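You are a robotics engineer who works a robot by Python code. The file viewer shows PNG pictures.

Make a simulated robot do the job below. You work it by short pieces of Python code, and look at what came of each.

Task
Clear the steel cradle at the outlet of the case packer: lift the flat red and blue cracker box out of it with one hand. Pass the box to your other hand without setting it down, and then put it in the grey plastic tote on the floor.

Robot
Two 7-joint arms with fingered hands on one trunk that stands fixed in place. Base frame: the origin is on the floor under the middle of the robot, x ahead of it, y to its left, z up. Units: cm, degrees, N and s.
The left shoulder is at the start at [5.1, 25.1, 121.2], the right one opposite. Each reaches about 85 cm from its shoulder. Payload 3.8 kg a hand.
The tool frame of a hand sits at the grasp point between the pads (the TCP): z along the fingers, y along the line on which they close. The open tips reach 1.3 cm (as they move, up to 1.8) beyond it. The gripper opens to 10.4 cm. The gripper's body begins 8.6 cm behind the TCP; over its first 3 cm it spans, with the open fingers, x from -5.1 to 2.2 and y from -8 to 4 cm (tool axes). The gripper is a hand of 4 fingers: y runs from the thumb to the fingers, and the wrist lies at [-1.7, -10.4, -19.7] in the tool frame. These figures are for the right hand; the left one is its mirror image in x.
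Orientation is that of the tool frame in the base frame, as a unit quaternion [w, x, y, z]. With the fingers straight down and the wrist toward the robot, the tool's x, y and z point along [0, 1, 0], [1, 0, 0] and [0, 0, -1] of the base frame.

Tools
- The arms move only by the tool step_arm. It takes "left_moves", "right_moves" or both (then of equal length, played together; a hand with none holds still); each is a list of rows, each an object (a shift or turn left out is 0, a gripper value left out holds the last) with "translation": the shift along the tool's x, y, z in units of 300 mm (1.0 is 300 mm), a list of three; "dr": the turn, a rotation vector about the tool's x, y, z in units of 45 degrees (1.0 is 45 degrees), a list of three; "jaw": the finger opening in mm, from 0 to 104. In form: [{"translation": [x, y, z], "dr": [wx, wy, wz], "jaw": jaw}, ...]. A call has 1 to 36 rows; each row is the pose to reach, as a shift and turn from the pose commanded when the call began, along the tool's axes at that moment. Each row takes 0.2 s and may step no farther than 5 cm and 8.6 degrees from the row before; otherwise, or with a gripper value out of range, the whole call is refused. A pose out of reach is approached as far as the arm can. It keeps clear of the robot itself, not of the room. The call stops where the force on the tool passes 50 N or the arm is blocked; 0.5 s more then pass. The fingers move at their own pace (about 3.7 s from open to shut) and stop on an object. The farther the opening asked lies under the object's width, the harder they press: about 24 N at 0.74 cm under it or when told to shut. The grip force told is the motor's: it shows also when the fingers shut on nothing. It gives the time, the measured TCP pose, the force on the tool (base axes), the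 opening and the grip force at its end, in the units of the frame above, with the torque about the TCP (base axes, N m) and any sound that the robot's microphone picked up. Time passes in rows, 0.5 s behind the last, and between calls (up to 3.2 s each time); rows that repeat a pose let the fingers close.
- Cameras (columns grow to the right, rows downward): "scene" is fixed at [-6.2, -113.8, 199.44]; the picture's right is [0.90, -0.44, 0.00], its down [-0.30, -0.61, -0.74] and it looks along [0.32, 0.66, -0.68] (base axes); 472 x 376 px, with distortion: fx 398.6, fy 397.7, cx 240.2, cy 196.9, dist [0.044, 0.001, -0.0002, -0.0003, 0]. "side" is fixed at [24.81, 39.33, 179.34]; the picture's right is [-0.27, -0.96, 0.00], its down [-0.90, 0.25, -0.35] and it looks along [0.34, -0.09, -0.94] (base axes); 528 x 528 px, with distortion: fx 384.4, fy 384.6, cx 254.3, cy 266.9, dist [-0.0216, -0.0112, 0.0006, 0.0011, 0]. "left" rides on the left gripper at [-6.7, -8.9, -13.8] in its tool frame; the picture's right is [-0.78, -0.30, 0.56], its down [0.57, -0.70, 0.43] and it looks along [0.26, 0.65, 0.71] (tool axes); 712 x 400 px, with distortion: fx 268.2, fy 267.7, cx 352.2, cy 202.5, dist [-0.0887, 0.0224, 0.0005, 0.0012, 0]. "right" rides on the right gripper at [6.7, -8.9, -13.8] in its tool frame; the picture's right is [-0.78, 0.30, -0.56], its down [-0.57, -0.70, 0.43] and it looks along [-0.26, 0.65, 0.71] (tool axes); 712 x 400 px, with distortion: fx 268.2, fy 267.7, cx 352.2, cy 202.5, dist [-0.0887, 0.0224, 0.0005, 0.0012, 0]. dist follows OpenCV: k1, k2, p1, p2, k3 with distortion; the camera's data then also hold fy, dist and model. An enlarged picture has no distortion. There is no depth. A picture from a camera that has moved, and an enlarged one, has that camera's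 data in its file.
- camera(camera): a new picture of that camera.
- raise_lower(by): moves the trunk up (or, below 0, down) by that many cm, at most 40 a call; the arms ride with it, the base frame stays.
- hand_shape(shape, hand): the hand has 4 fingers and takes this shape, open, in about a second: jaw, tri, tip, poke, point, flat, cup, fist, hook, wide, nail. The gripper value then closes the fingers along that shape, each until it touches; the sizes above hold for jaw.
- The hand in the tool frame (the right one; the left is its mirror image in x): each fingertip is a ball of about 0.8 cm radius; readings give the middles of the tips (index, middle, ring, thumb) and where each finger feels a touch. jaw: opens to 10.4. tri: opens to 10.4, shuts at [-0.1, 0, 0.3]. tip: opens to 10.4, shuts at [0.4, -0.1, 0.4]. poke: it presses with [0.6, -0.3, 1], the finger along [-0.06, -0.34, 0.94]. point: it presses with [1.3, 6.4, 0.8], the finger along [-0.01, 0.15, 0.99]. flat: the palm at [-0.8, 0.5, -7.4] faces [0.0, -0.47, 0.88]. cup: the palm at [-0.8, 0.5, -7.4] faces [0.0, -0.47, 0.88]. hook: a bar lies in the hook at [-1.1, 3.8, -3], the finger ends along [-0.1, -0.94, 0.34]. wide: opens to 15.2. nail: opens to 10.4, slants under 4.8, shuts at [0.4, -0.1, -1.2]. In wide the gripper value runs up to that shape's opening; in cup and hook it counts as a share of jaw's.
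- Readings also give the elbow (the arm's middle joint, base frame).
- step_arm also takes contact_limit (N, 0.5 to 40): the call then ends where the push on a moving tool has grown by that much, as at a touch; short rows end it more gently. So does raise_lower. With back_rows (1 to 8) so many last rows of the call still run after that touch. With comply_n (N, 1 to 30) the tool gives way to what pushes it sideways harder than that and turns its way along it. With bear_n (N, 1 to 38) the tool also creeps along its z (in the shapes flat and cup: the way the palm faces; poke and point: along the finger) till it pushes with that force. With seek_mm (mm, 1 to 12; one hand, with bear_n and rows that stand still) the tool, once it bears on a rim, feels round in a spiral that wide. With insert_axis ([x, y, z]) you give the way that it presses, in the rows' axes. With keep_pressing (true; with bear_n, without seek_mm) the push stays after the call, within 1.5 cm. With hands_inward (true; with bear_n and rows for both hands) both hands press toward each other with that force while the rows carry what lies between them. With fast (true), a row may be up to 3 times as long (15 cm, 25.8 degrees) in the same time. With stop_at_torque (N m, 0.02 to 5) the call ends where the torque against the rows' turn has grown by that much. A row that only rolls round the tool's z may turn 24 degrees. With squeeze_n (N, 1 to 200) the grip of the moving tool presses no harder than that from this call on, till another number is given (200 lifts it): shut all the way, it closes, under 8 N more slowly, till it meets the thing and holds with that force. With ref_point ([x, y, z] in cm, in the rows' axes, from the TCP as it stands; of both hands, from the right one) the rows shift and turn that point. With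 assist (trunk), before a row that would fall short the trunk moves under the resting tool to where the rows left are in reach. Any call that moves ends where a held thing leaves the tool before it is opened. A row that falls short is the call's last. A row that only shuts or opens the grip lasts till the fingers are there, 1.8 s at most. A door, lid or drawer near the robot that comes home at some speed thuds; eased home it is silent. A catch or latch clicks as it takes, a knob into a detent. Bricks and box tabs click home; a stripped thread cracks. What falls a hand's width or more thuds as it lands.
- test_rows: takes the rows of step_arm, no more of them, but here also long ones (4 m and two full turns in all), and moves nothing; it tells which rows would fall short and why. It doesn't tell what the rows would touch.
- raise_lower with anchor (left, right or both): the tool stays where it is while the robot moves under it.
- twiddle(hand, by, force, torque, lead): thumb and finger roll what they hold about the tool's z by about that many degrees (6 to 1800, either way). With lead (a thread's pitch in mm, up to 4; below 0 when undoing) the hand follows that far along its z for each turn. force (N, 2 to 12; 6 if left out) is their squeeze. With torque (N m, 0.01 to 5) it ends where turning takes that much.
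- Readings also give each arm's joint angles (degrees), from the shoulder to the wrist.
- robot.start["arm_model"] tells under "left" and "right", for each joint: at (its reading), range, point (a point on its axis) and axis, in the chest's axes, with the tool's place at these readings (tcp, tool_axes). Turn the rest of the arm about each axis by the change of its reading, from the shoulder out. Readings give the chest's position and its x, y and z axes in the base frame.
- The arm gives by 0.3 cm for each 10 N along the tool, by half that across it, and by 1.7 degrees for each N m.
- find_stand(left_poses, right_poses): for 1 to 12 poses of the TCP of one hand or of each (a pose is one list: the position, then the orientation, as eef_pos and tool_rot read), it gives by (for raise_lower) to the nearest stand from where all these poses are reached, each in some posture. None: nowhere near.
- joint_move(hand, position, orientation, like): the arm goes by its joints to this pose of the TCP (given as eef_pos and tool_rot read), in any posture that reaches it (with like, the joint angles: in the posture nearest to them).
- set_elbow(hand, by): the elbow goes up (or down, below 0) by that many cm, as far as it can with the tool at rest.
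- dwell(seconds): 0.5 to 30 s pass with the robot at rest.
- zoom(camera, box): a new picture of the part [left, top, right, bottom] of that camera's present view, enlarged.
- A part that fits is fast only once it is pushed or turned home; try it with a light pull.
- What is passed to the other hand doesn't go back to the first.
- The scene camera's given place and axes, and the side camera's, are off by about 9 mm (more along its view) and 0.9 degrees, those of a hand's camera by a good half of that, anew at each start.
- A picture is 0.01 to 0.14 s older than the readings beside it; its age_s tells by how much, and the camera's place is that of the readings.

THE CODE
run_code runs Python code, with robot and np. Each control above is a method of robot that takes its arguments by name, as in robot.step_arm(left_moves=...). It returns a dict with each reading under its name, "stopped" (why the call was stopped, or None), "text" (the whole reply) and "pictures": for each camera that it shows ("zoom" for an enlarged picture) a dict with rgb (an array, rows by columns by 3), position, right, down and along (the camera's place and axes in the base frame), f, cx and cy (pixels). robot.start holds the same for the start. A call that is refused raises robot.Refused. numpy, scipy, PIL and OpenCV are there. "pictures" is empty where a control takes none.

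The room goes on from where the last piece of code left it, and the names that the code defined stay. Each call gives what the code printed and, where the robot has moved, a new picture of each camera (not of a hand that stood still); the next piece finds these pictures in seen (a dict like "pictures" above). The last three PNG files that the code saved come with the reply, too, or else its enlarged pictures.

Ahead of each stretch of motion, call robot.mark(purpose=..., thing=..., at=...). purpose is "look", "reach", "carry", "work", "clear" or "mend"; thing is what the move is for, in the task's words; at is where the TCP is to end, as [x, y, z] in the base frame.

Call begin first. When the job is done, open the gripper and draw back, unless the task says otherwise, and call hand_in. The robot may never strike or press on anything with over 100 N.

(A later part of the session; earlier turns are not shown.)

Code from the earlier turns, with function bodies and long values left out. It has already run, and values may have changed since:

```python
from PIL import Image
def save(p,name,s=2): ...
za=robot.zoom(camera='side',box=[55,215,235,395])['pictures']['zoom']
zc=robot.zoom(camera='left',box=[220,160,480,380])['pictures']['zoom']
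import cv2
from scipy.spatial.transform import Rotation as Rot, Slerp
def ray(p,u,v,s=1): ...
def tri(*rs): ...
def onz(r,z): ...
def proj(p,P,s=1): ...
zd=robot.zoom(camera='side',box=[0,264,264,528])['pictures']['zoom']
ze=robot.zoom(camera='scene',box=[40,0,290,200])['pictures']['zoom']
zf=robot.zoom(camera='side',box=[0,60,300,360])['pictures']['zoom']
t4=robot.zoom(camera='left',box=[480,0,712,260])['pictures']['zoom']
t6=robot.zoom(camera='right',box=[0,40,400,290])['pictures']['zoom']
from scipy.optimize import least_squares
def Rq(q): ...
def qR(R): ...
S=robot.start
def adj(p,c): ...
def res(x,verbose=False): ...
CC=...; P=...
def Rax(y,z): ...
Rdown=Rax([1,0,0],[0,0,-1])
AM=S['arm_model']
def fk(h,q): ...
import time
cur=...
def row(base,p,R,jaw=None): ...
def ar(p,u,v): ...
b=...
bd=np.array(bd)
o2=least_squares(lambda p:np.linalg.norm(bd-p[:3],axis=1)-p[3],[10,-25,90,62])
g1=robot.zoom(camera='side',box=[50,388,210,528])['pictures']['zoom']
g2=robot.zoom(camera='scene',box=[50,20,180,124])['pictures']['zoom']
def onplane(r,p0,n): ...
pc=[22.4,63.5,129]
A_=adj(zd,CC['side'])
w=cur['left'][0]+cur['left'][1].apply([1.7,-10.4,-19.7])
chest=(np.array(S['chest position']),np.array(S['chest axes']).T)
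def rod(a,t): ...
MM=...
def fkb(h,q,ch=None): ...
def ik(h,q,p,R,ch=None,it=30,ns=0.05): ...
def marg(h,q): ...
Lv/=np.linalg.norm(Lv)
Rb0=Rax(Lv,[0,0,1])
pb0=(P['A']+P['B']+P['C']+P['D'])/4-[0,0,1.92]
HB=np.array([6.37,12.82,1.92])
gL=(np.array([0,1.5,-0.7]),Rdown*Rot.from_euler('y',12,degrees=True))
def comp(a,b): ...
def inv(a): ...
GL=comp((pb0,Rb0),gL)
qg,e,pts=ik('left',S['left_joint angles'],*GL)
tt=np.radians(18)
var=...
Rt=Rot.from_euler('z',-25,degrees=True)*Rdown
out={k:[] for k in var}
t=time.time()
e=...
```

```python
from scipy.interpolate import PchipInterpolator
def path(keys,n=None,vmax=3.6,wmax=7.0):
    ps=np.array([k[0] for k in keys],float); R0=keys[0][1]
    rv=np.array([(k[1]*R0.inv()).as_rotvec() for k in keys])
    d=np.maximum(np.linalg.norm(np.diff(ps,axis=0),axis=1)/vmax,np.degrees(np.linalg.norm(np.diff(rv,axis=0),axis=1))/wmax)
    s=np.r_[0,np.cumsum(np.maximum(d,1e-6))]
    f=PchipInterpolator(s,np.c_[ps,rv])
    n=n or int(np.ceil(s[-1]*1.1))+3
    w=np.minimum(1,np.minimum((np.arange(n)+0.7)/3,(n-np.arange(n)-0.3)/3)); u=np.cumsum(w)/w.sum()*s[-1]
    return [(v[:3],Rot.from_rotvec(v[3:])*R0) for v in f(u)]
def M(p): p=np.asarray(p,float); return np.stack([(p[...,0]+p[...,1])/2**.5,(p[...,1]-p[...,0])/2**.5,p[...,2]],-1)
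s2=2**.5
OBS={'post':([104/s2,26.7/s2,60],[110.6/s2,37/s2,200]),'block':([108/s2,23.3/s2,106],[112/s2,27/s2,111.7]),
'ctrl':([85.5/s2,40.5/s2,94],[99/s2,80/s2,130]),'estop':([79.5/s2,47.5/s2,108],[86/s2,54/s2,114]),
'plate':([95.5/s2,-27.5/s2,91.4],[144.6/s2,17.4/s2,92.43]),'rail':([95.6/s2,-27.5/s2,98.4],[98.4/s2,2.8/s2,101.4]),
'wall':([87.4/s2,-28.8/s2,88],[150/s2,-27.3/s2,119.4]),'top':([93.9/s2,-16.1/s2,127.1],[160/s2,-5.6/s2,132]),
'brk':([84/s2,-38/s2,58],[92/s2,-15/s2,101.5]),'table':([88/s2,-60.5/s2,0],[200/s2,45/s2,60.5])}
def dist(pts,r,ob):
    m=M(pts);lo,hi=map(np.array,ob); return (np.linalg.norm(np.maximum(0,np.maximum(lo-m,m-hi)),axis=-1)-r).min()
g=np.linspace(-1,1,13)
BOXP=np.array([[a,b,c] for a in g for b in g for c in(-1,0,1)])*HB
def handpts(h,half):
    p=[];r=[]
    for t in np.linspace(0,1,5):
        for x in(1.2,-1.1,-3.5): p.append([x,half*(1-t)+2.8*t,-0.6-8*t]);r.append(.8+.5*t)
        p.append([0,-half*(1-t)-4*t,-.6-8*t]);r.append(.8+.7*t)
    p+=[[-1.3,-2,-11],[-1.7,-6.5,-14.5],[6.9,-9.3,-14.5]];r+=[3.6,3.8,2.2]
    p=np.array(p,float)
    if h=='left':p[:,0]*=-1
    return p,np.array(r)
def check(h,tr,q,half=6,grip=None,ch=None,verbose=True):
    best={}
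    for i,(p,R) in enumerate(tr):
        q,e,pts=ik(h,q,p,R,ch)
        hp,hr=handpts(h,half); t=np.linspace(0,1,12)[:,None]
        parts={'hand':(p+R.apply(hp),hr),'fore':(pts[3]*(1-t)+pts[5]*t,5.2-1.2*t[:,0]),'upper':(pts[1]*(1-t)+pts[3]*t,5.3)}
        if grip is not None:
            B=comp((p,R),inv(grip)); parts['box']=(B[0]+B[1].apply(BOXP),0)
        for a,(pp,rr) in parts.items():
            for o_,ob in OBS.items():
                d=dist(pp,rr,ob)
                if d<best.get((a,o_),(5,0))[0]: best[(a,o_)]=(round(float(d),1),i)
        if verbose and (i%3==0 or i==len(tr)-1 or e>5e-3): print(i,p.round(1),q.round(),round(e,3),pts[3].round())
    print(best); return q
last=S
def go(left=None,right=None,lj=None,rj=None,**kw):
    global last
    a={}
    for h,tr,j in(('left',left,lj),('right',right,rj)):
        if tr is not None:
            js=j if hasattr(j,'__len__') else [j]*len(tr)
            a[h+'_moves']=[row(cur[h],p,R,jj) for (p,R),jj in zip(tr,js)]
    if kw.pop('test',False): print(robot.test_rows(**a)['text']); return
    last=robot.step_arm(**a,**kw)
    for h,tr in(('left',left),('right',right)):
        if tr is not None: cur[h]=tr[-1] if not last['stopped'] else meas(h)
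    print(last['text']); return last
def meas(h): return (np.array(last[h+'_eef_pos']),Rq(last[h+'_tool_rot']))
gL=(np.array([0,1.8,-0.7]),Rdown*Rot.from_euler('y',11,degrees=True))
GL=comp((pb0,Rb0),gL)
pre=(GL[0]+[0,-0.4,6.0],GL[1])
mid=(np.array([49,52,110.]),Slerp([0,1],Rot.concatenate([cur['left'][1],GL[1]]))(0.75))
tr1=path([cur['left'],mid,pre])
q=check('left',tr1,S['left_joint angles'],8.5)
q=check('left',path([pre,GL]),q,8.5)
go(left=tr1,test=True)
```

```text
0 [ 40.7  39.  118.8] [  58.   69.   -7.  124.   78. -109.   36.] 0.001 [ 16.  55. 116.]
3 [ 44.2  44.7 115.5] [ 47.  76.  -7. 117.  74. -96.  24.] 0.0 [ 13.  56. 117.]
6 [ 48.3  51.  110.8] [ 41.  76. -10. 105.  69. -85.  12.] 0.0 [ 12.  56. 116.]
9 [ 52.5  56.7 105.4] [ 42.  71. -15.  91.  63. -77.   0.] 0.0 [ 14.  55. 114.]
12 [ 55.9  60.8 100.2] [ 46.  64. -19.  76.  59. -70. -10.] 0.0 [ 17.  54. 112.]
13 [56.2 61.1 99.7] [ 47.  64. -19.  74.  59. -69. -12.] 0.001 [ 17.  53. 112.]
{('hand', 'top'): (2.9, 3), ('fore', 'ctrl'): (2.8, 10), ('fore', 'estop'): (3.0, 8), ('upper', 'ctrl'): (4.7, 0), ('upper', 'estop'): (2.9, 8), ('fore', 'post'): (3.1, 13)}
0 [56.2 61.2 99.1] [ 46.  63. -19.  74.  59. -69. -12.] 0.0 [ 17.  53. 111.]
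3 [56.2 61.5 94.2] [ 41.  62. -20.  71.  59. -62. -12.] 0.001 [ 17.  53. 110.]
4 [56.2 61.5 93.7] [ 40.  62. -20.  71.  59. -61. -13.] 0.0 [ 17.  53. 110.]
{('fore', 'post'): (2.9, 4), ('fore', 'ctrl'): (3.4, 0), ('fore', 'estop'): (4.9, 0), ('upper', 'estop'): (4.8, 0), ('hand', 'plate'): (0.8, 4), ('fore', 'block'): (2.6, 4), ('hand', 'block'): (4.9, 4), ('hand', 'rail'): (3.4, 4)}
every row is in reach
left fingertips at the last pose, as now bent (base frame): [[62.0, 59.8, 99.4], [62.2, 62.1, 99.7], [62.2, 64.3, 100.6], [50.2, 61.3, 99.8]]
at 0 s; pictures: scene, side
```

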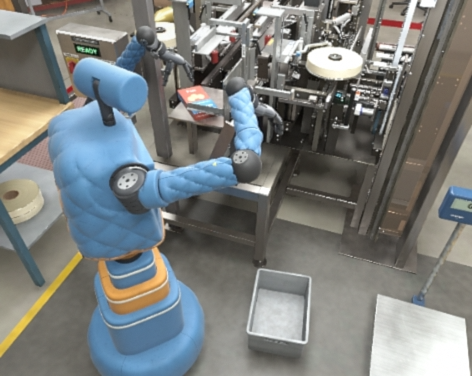

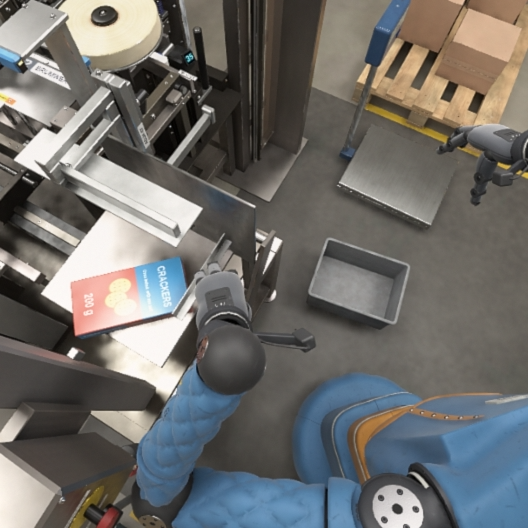

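```python
mid=(np.array([48.3,51,109.]),mid[1])
tr1=path([cur['left'],mid,pre],vmax=3.0)
check('left',tr1,S['left_joint angles'],8.5,verbose=False)
robot.mark(purpose='reach',thing='flat red and blue cracker box',at=[float(v) for v in GL[0]])
r=robot.hand_shape(shape='wide',hand='left');print(r['left_fingertips'],r['left_finger_gap'],r['stopped'])
go(left=tr1,lj=152)
```

```text
{('hand', 'top'): (3.5, 3), ('fore', 'ctrl'): (2.9, 12), ('fore', 'estop'): (3.0, 10), ('upper', 'ctrl'): (4.7, 0), ('upper', 'estop'): (3.0, 10), ('fore', 'post'): (3.1, 15)}
[[-1.46, 8.14, -1.27], [1.18, 8.15, -1.17], [3.73, 8.01, -1.34], [-0.01, -8.24, -1.27]] 14.97 None
t: 4.6
left_eef_pos: [56.26, 61.15, 99.67]
left_tool_rot: [-0.068, 0.715, 0.692, 0.067]
left_wrist_force: [-0.1, -1.0, 0.2]
left_wrist_torque: [0.0, -0.01, -0.01]
left_finger_gap: 15.18
left_finger_force: 0.1
left_shape: wide
left_fingertips: [[-1.6, 8.26, -1.39], [1.16, 8.37, -1.32], [3.63, 8.4, -1.67], [-0.1, -8.37, -1.37]]
left_joint angles: [46.0, 63.9, -19.0, 74.5, 59.3, -69.4, -11.4]
left_elbow: [16.78, 53.47, 111.87]
right_eef_pos: [54.37, -9.82, 118.97]
right_tool_rot: [0.0, 0.707, 0.707, -0.001]
right_wrist_force: [0.8, 0.0, -0.8]
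right_wrist_torque: [0.01, 0.02, -0.01]
right_finger_gap: 10.36
right_finger_force: 0.2
right_shape: jaw
right_fingertips: [[1.16, 5.92, 0.28], [-1.14, 5.96, 0.36], [-3.53, 6.04, 0.01], [-0.07, -5.97, 0.13]]
right_joint angles: [113.1, 29.8, -82.2, 100.6, -106.2, 91.2, -110.6]
right_elbow: [33.13, -38.42, 130.87]
left joints allow a turn about the tool's z of: [50.0, -130.0]
trunk travel left (down, up): [-36.3, 39.3]
chest position: [3.35, 0.16, 121.5]
chest axes: [[0.9963, -0.0001, -0.0856], [0.0, 1.0, -0.0012], [0.0856, 0.0012, 0.9963]]
at 5 s; pictures: scene, left, side
```

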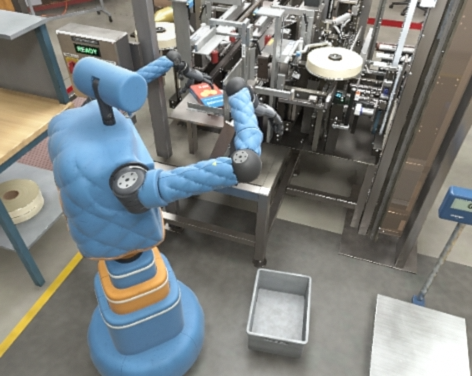

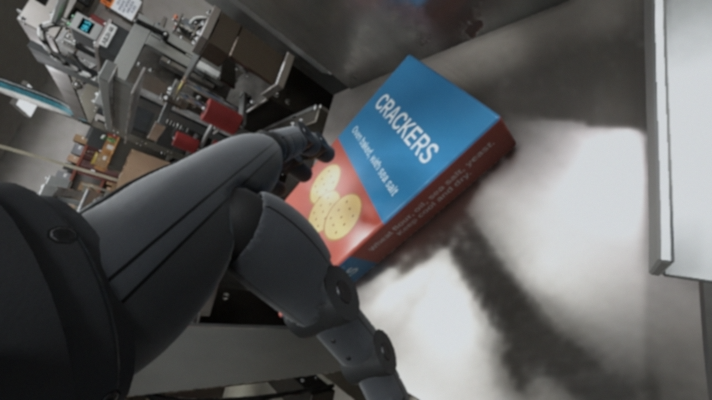

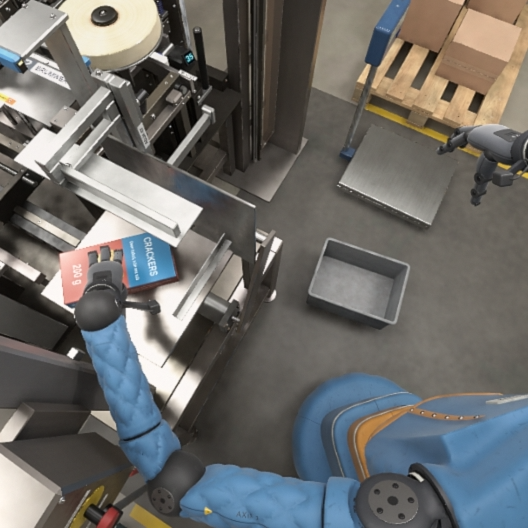

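```python
def Z(cam,box,name=None,s=2):
    z=robot.zoom(camera=cam,box=box)['pictures']['zoom'];z['cam']=cam;z['s']=s
    if name: save(z,name,s)
    return z
ya=Z('side',[40,195,220,375],'a.png');yb=Z('scene',[160,60,240,124],'b.png');yc=Z('left',[200,20,712,400],'c.png')
```

```text
at 5 s; pictures: a.png, b.png, c.png
```

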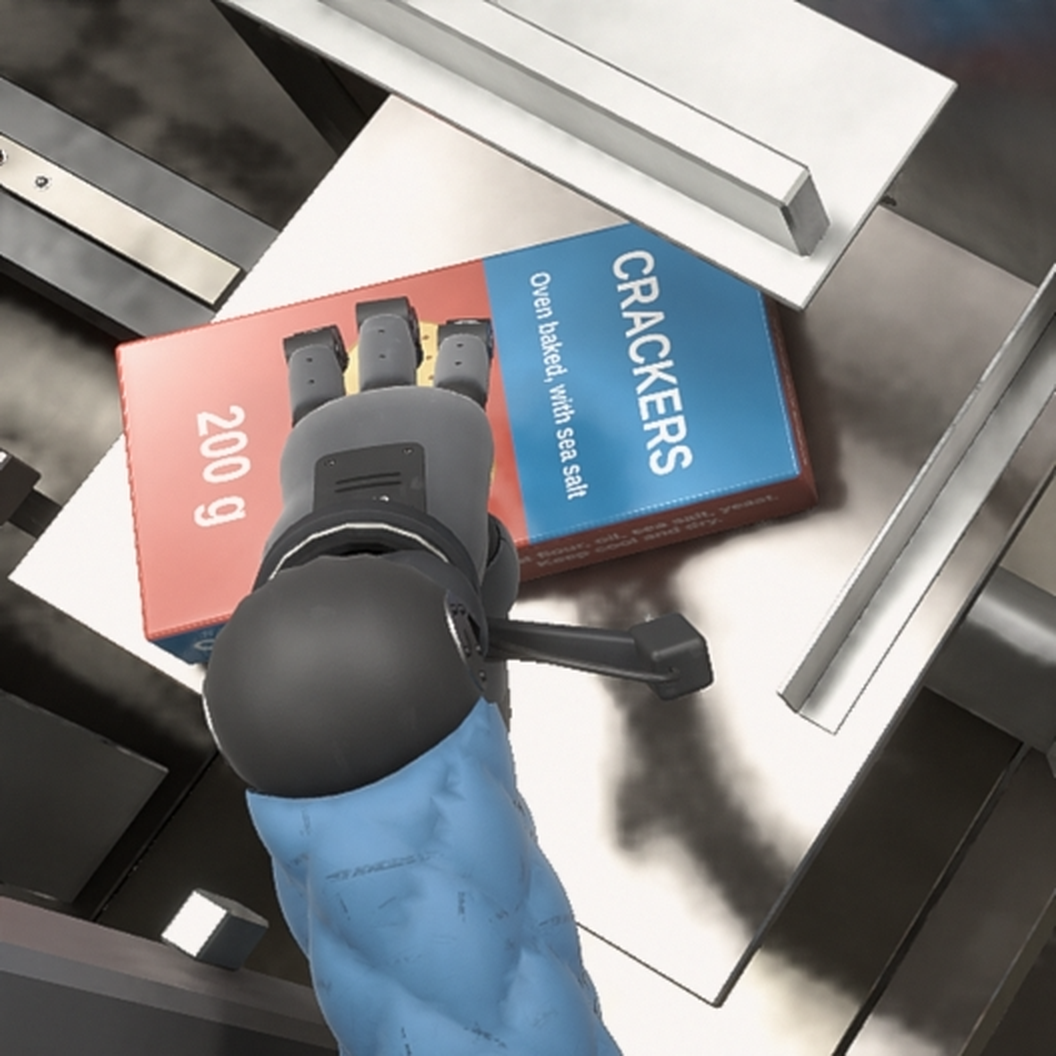

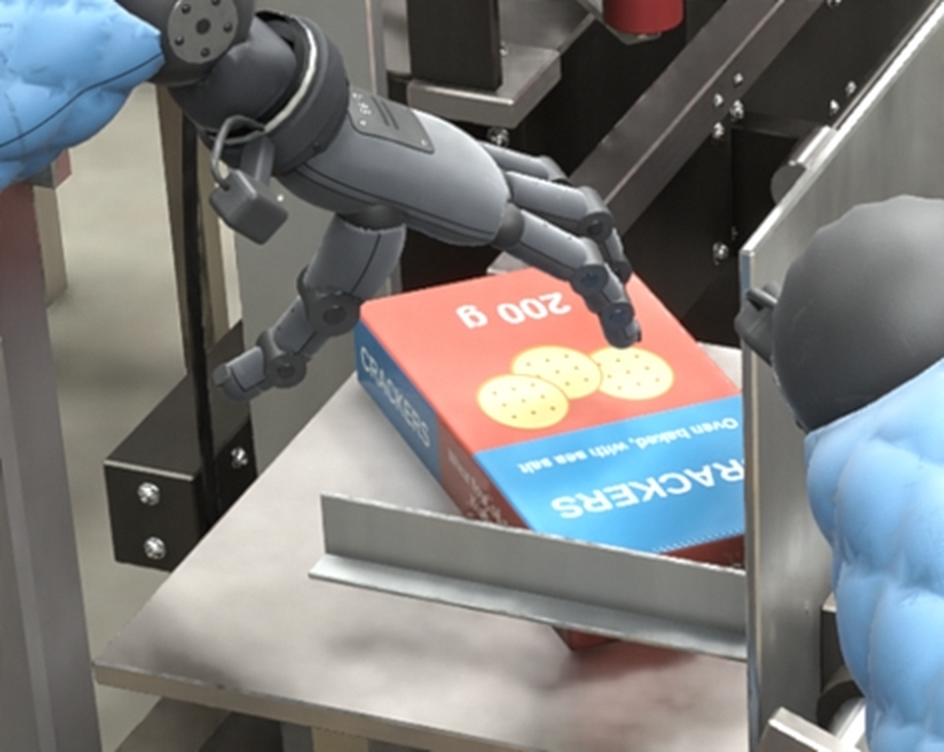

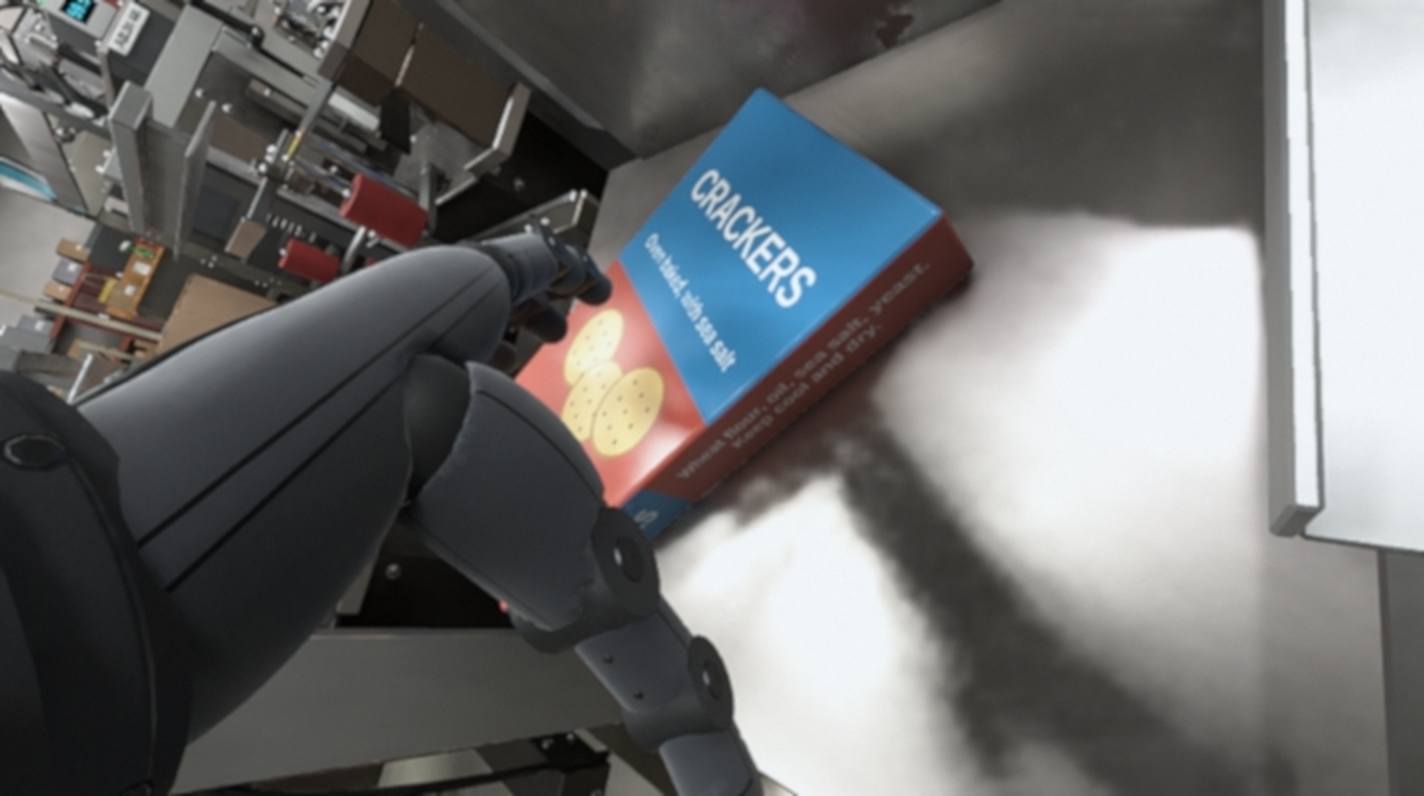

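```python
n={'A':[(ya,148,638),(yb,358,303)],'D':[(ya,800,475),(yc,943,211)],'Db':[(ya,818,501),(yb,573,651),(yc,973,264)],
'mid':[(ya,526,543),(yb,474,453),(yc,709,425)],'mid2':[(ya,484,258),(yc,617,260)],'rail':[(ya,779,692),(yb,322,496),(yc,1298,508)]}
for k,v in n.items(): print(k,*tri(*[ar(*a) for a in v]))
A2=onz(ar(ya,148,638),96.3);B2=onz(ar(ya,116,345),96.3);D2=onz(ar(ya,800,475),96.3);C2=onz(ar(yc,760,87),96.3)
print(A2,B2,C2,D2,onz(ar(yc,943,211),96.3))
pL,RL=meas('left')
for t_ in last['left_fingertips']:
    X=pL+RL.apply(t_);print(X,proj(adj(yb,CC['scene']),X,2),proj(adj(yc,CC['left']),X,2))
Lv=A2-D2;Rb1=Rax(Lv,[0,0,1]);pb1=(B2+D2)/2-[0,0,1.92];print(pb1,Rb1.as_euler('xyz',degrees=True))
GL=comp((pb1,Rb1),gL);print(GL[0])
over=(GL[0]+[-0.3,-0.3,4.0],GL[1])
tr2=path([cur['left'],over,GL],vmax=1.5)
q=check('left',tr2,last['left_joint angles'],8.5)
go(left=tr2,test=True)
```

```text
A [57.97 74.22 96.38] [0.01 0.01]
D [57.6  48.88 97.56] [0.51 0.51]
Db [58.1  48.81 92.66] [0.34 0.53 0.82]
mid [57.91 59.39 96.73] [0.24 0.42 0.62]
mid2 [69.85 59.14 97.51] [0.16 0.16]
rail [ 47.84  50.57 101.19] [0.05 0.1  0.11]
[57.99 74.26 96.3 ] [70.73 74.24 96.3 ] [71.78 48.84 96.3 ] [57.7  48.66 96.3 ] [59.  48.9 96.3]
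[ 64.46  59.05 100.69] [618.67 333.18] [600.89 288.68]
[ 64.66  61.77 101.15] [597.75 295.24] [552.21 328.37]
[ 64.77  64.12 101.96] [578.14 254.21] [504.87 358.08]
[ 47.89  61.06 101.03] [237.72 384.65] [736.72 800.59]
[64.21 61.45 94.38] [ 0.    0.   -0.64]
[64.23 63.25 93.68]
0 [56.7 61.2 99.7] [ 48.  63. -20.  73.  58. -70. -12.] 0.001 [ 18.  53. 112.]
3 [60.9 62.1 99.3] [ 60.  54. -24.  57.  54. -68. -19.] 0.0 [ 23.  51. 112.]
6 [63.8 62.9 98. ] [ 68.  48. -27.  42.  51. -64. -26.] 0.002 [ 27.  48. 113.]
9 [64.2 63.2 95. ] [ 68.  46. -27.  35.  51. -59. -30.] 0.001 [ 27.  47. 113.]
11 [64.2 63.3 93.7] [ 68.  45. -27.  33.  52. -58. -31.] 0.0 [ 28.  47. 113.]
{('fore', 'post'): (3.3, 0), ('fore', 'ctrl'): (3.7, 0), ('hand', 'plate'): (0.8, 11)}
every row is in reach
left fingertips at the last pose, as now bent (base frame): [[72.5, 61.4, 95.0], [72.6, 63.9, 95.4], [72.6, 66.4, 96.3], [55.8, 63.0, 95.3]]
at 5 s; pictures: scene, side
```

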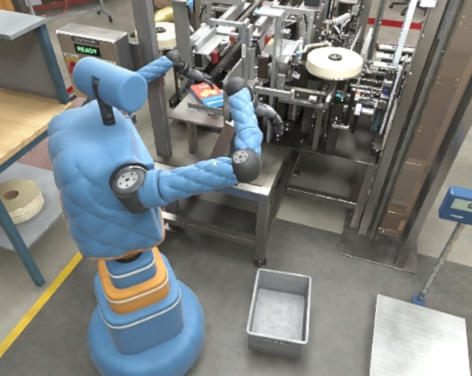

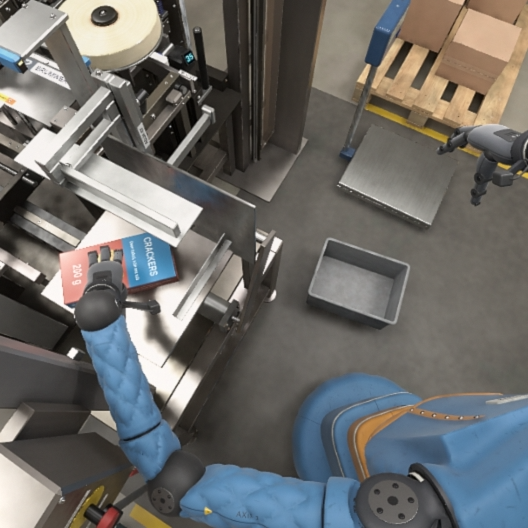

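```python
print(ya['age_s'],yb['age_s'],yc['age_s'],yc['f'],yc['position'])
print('scene A',onz(ar(yb,358,303),96.3),'Db',onz(ar(yb,573,651),92.45),onz(ar(ya,818,501),92.45),onz(ar(yc,973,264),92.45))
print('mid',onz(ar(ya,526,543),96.3),onz(ar(yb,474,453),96.3),onz(ar(yc,709,425),96.3))
from PIL import ImageDraw
import itertools
def overlay(z,B,name,pts=()):
    s=z['s'];im=Image.fromarray(z['rgb'].astype('uint8'));im=im.resize((im.width*s,im.height*s),Image.LANCZOS);d=ImageDraw.Draw(im);c=adj(z,CC[z['cam']]) if z['cam'] in('side','scene') else z
    cs=[np.array(a) for a in itertools.product((-1,1),repeat=3)]
    for a,b in itertools.combinations(cs,2):
        if np.abs(a-b).sum()==2: d.line([tuple(proj(c,B[0]+B[1].apply(k*HB),s)) for k in(a,b)],fill=(0,255,0))
    for X in pts:
        u,v=proj(c,X,s);d.ellipse([u-4,v-4,u+4,v+4],outline=(255,0,255),width=2)
    im.save(name)
ya2=Z('side',[40,195,220,375]);yb2=Z('scene',[160,60,240,124]);yc2=Z('left',[200,20,712,400])
print(ya2['age_s'],yb2['age_s'],yc2['age_s'])
for z,nm in((ya2,'a.png'),(yb2,'b.png'),(yc2,'c.png')): overlay(z,(pb1,Rb1),nm,[P['railtop'],P['pFL'],P['pNL'],P['pNR']+P['pFL']-P['pNL']])
```

```text
0.085 0.093 0.045 259.6 [ 47.21  52.34 111.93]
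scene A [58.03 74.38 96.3 ] Db [57.61 48.73 92.45] [57.9  48.6  92.45] [59.15 48.92 92.45]
mid [57.84 59.58 96.3 ] [57.7  59.53 96.3 ] [59.   59.72 96.3 ]
0.085 0.093 0.045
at 5 s; pictures: a.png, b.png, c.png
```

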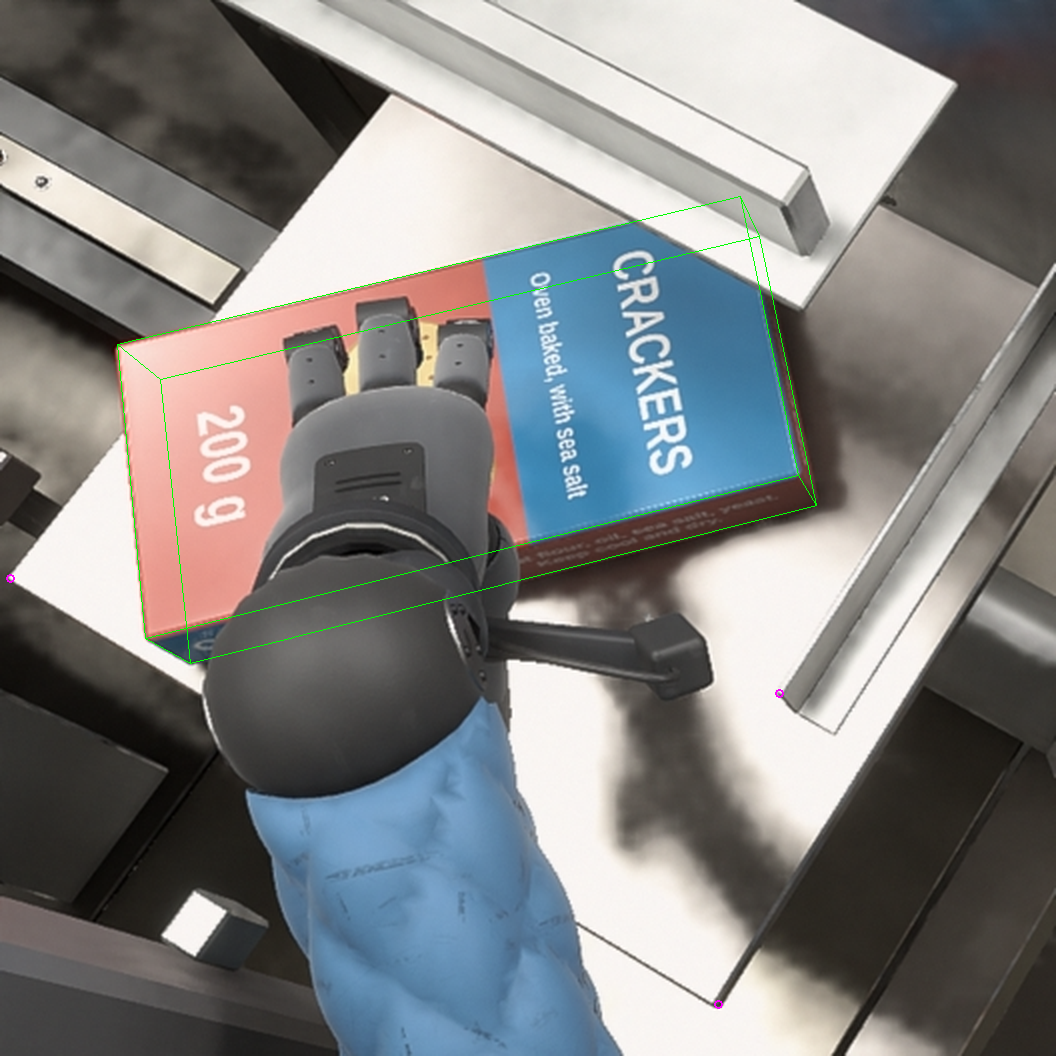

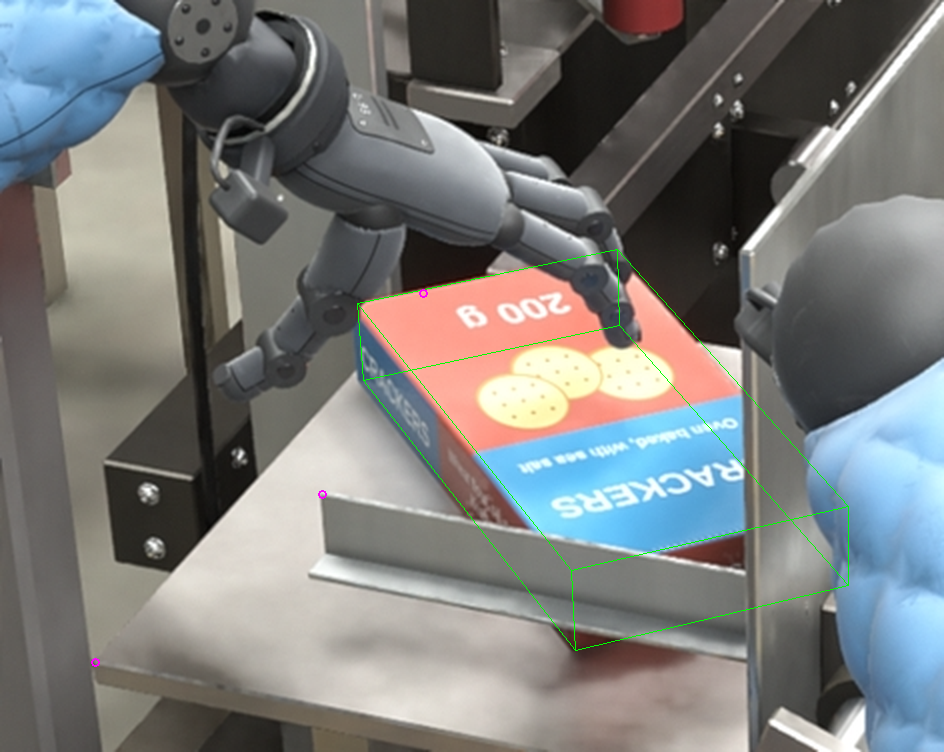

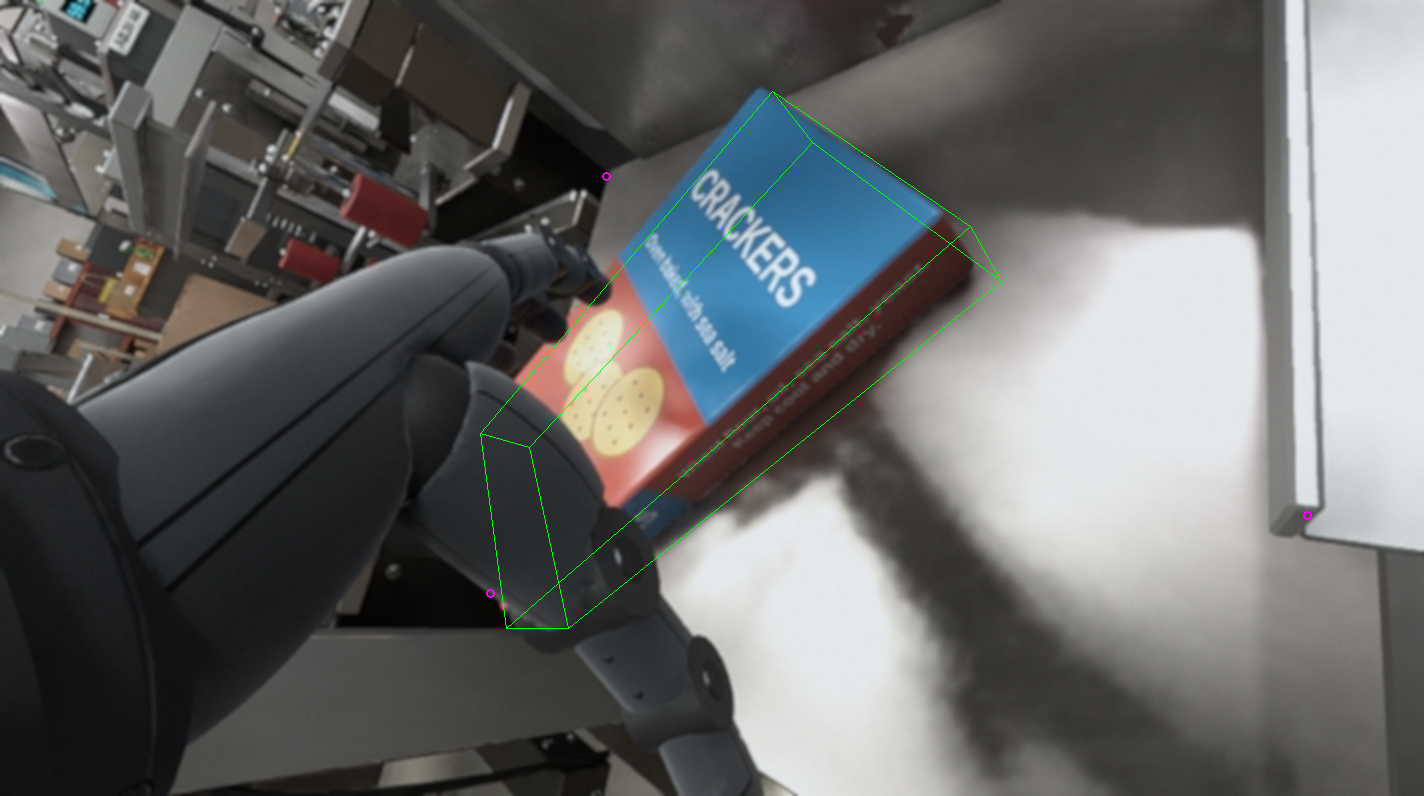

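```python
last=robot.dwell(seconds=0.5);print(last['text'][:400])
ya=Z('side',[40,185,220,365]);yb=Z('scene',[160,60,240,124]);yc=Z('left',[200,20,712,400])
print(ya['age_s'],yb['age_s'],yc['age_s'])
for z,nm in((ya,'a.png'),(yb,'b.png'),(yc,'c.png')): overlay(z,(pb1+[2.65,0.55,0],Rb1),nm)
```

```text
t: 5.1
left_eef_pos: [56.4, 61.25, 99.73]
left_tool_rot: [-0.066, 0.714, 0.694, 0.067]
left_wrist_force: [0.9, -0.4, 0.4]
left_mean force: [-0.05, 0.16, -0.32]
left_wrist_torque: [0.03, -0.01, -0.01]
left_finger_gap: 15.18
left_finger_force: 0.0
left_shape: wide
left_fingertips: [[-1.6, 8.26, -1.39], [1.16, 8.37, -1.32], [3.63, 8.4, -1.67], [-0.1, -8.37, -1.37]]
left_joint angles: [46.1, 63.8, -19
0.064 0.072 0.023
at 5 s; pictures: scene, side, a.png, b.png, c.png
```

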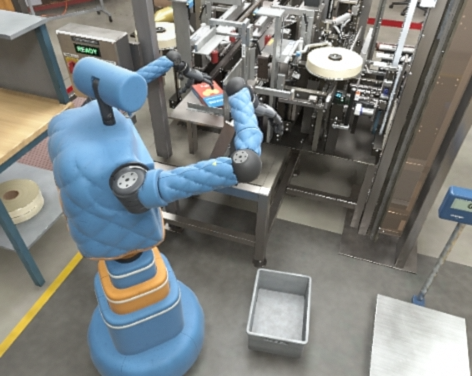

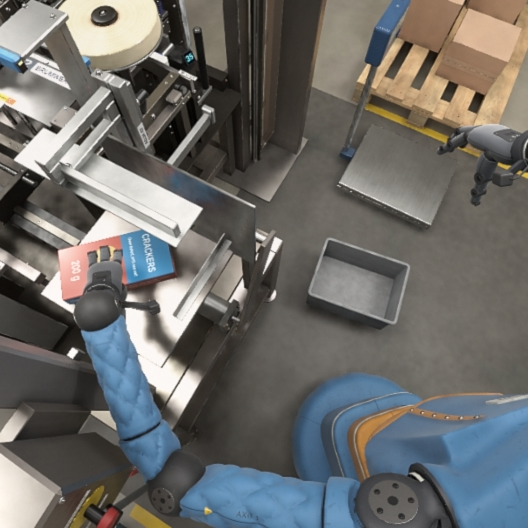

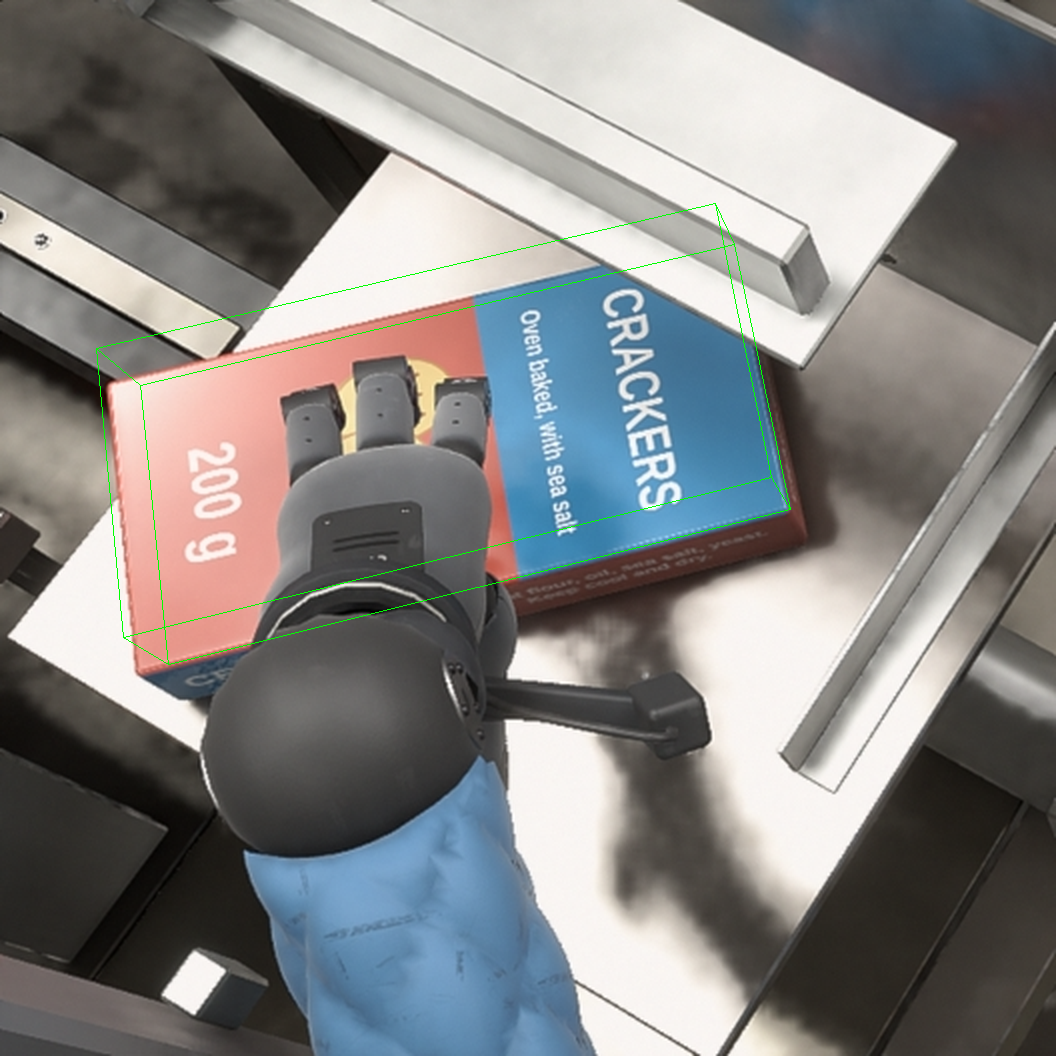

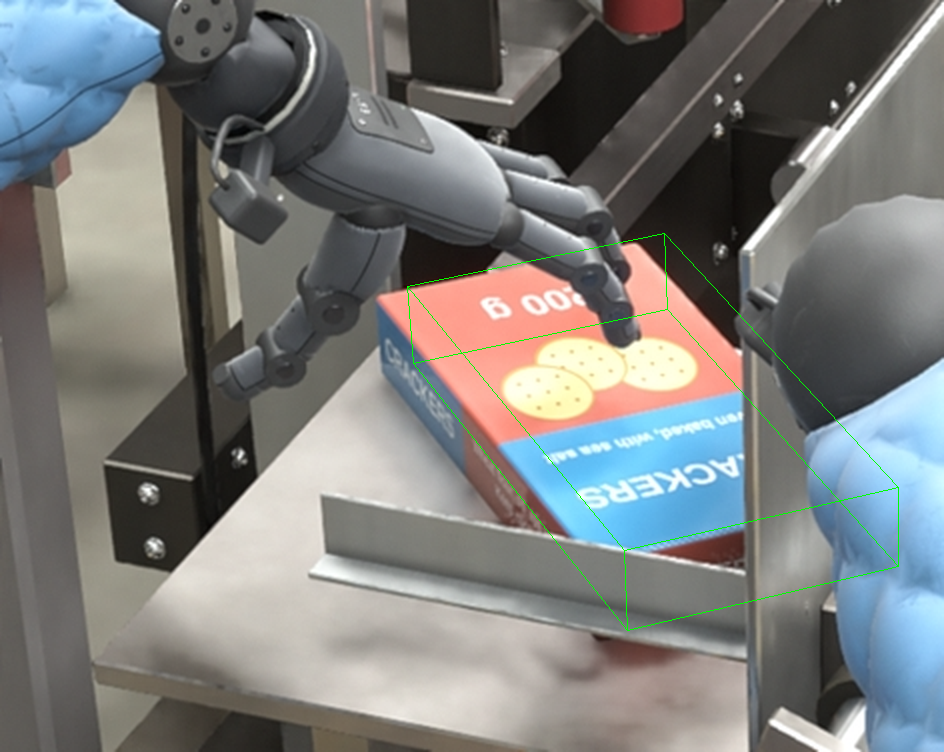

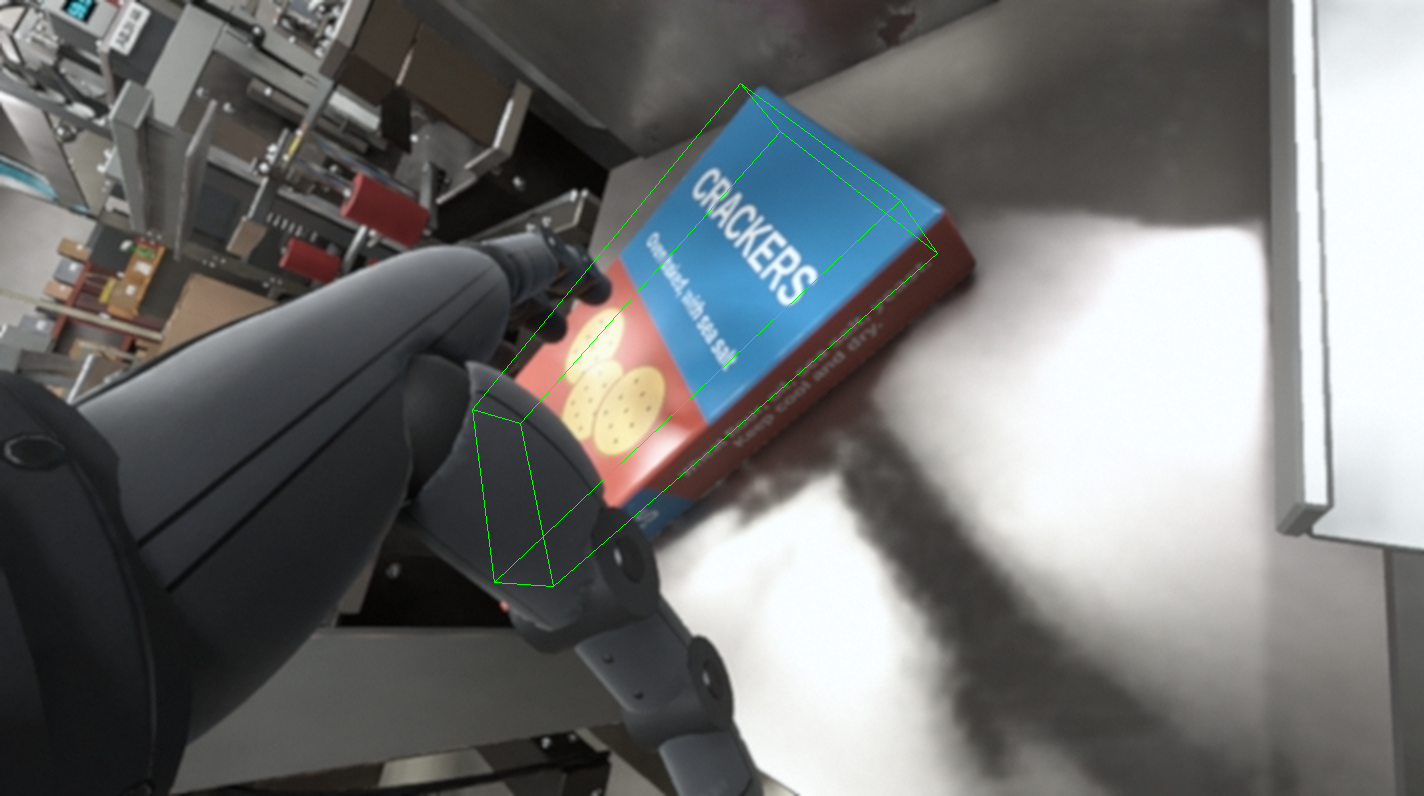

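```python
A2=onz(ar(ya,137,672),96.3);B2=onz(ar(ya,107,383),96.3);D2=onz(ar(ya,789,511),96.3)
print(A2,B2,D2,onz(ar(yc,945,210),96.3),onz(ar(yc,761,87),96.3),onz(ar(yb,378,296),96.3))
Rb1=Rax(A2-D2,[0,0,1]);pb1=(B2+D2)/2+[0.1,0,-1.92];print(pb1,Rb1.as_euler('xyz',degrees=True))
gL=(np.array([0,1.8,-0.9]),Rdown*Rot.from_euler('y',7,degrees=True))
GL=comp((pb1,Rb1),gL);print(GL[0])
over=(GL[0]+[-0.4,-0.2,4.2],GL[1])
tr2=path([cur['left'],over,GL],vmax=1.6)
q=check('left',tr2,last['left_joint angles'],8.5)
go(left=tr2,test=True)
```

```text
[59.09 74.54 96.3 ] [71.73 74.48 96.3 ] [58.75 48.88 96.3 ] [58.98 48.89 96.3 ] [71.74 48.88 96.3 ] [59.09 74.62 96.3 ]
[65.34 61.68 94.38] [ 0.    0.   -0.76]
[65.36 63.48 93.48]
0 [56.7 61.3 99.7] [ 48.  63. -20.  72.  59. -70. -12.] 0.001 [ 18.  53. 112.]
3 [61.  62.3 99.4] [ 62.  54. -24.  54.  55. -69. -21.] 0.0 [ 23.  50. 112.]
6 [64.3 63.1 98.3] [ 75.  45. -27.  30.  53. -64. -33.] 0.0 [ 28.  47. 116.]
9 [65.2 63.4 96.1] [ 82.  40. -27.  13.  53. -57. -42.] 0.008 [ 31.  44. 119.]
10 [65.3 63.5 94.8] [ 78.  41. -27.  18.  54. -57. -39.] 0.021 [ 31.  44. 119.]
11 [65.4 63.5 93.9] [ 75.  42. -27.  21.  55. -57. -38.] 0.029 [ 31.  44. 118.]
12 [65.4 63.5 93.5] [ 74.  42. -28.  22.  56. -57. -38.] 0.031 [ 31.  44. 118.]
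{('fore', 'post'): (3.2, 1), ('fore', 'ctrl'): (3.7, 0), ('fore', 'block'): (5.0, 3), ('hand', 'plate'): (0.7, 12)}
left hand would fall short: row 11, 12, 13 (row 11: the arm is stretched; short by 1.4 cm and 0.0 degrees; the last pose is in reach with the trunk moved by -5.0 cm; with assist the robot looks for a place from which the rows are in reach)
left fingertips at the last pose, as now bent (base frame): [[73.6, 61.7, 94.9], [73.7, 64.2, 95.1], [73.7, 66.8, 95.9], [56.9, 63.4, 95.1]]
at 5 s; pictures: scene, side
```

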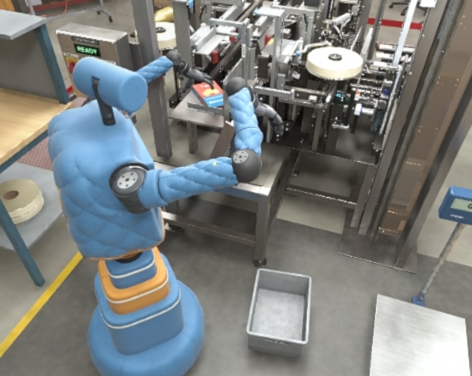

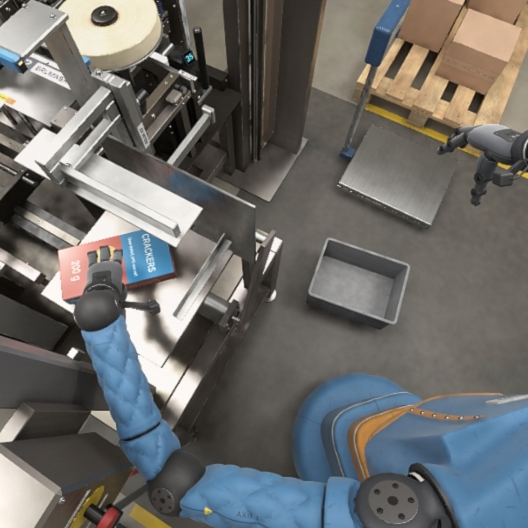

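```python
gL=(np.array([0,1.5,-0.75]),Rdown*Rot.from_euler('y',12.5,degrees=True))
GL=comp((pb1,Rb1),gL);print(GL[0])
over=(np.r_[GL[0][:2]-[0.2,0],99.6],GL[1])
tr2=path([cur['left'],over],vmax=2.6)
t=robot.test_rows(left_moves=[row(cur['left'],*k) for k in tr2])['text'];print(t)
if t.startswith('every'):
    robot.mark(purpose='reach',thing='flat red and blue cracker box',at=[float(v) for v in GL[0]])
    go(left=tr2)
    ya=Z('side',[40,185,220,365]);yb=Z('scene',[160,60,240,124]);yc=Z('left',[200,20,712,400])
    for z,nm in((ya,'a.png'),(yb,'b.png'),(yc,'c.png')): overlay(z,(pb1,Rb1),nm)
```

```text
[65.36 63.18 93.63]
every row is in reach
left fingertips at the last pose, as now bent (base frame): [[73.4, 61.2, 100.9], [73.5, 63.8, 101.3], [73.5, 66.2, 102.3], [56.7, 62.9, 101.2]]
t: 7.6
left_eef_pos: [65.02, 63.11, 99.86]
left_tool_rot: [-0.074, 0.707, 0.699, 0.078]
left_wrist_force: [0.5, -0.3, 1.4]
left_wrist_torque: [0.04, 0.0, 0.02]
left_finger_gap: 15.18
left_finger_force: 0.1
left_shape: wide
left_fingertips: [[-1.6, 8.26, -1.39], [1.16, 8.37, -1.32], [3.63, 8.4, -1.67], [-0.1, -8.37, -1.37]]
left_joint angles: [72.7, 46.1, -27.1, 37.9, 48.2, -64.2, -28.1]
left_elbow: [27.84, 47.34, 115.06]
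right_eef_pos: [54.38, -9.81, 118.96]
right_tool_rot: [0.0, 0.707, 0.707, -0.001]
right_wrist_force: [-0.3, -0.3, -0.9]
right_wrist_torque: [-0.02, 0.03, 0.01]
right_finger_gap: 10.36
right_finger_force: 0.0
right_shape: jaw
right_fingertips: [[1.16, 5.92, 0.28], [-1.14, 5.96, 0.36], [-3.53, 6.04, 0.01], [-0.07, -5.97, 0.13]]
right_joint angles: [113.1, 29.8, -82.2, 100.6, -106.2, 91.3, -110.5]
right_elbow: [32.7, -38.4, 131.27]
left joints allow a turn about the tool's z of: [10.0, -80.0]
trunk travel left (down, up): [-36.3, 39.3]
chest position: [3.4, 0.15, 121.49]
chest axes: [[0.9963, -0.0001, -0.0859], [0.0, 1.0, -0.0011], [0.0859, 0.0011, 0.9963]]
at 8 s; pictures: scene, left, side, a.png, b.png, c.png
```

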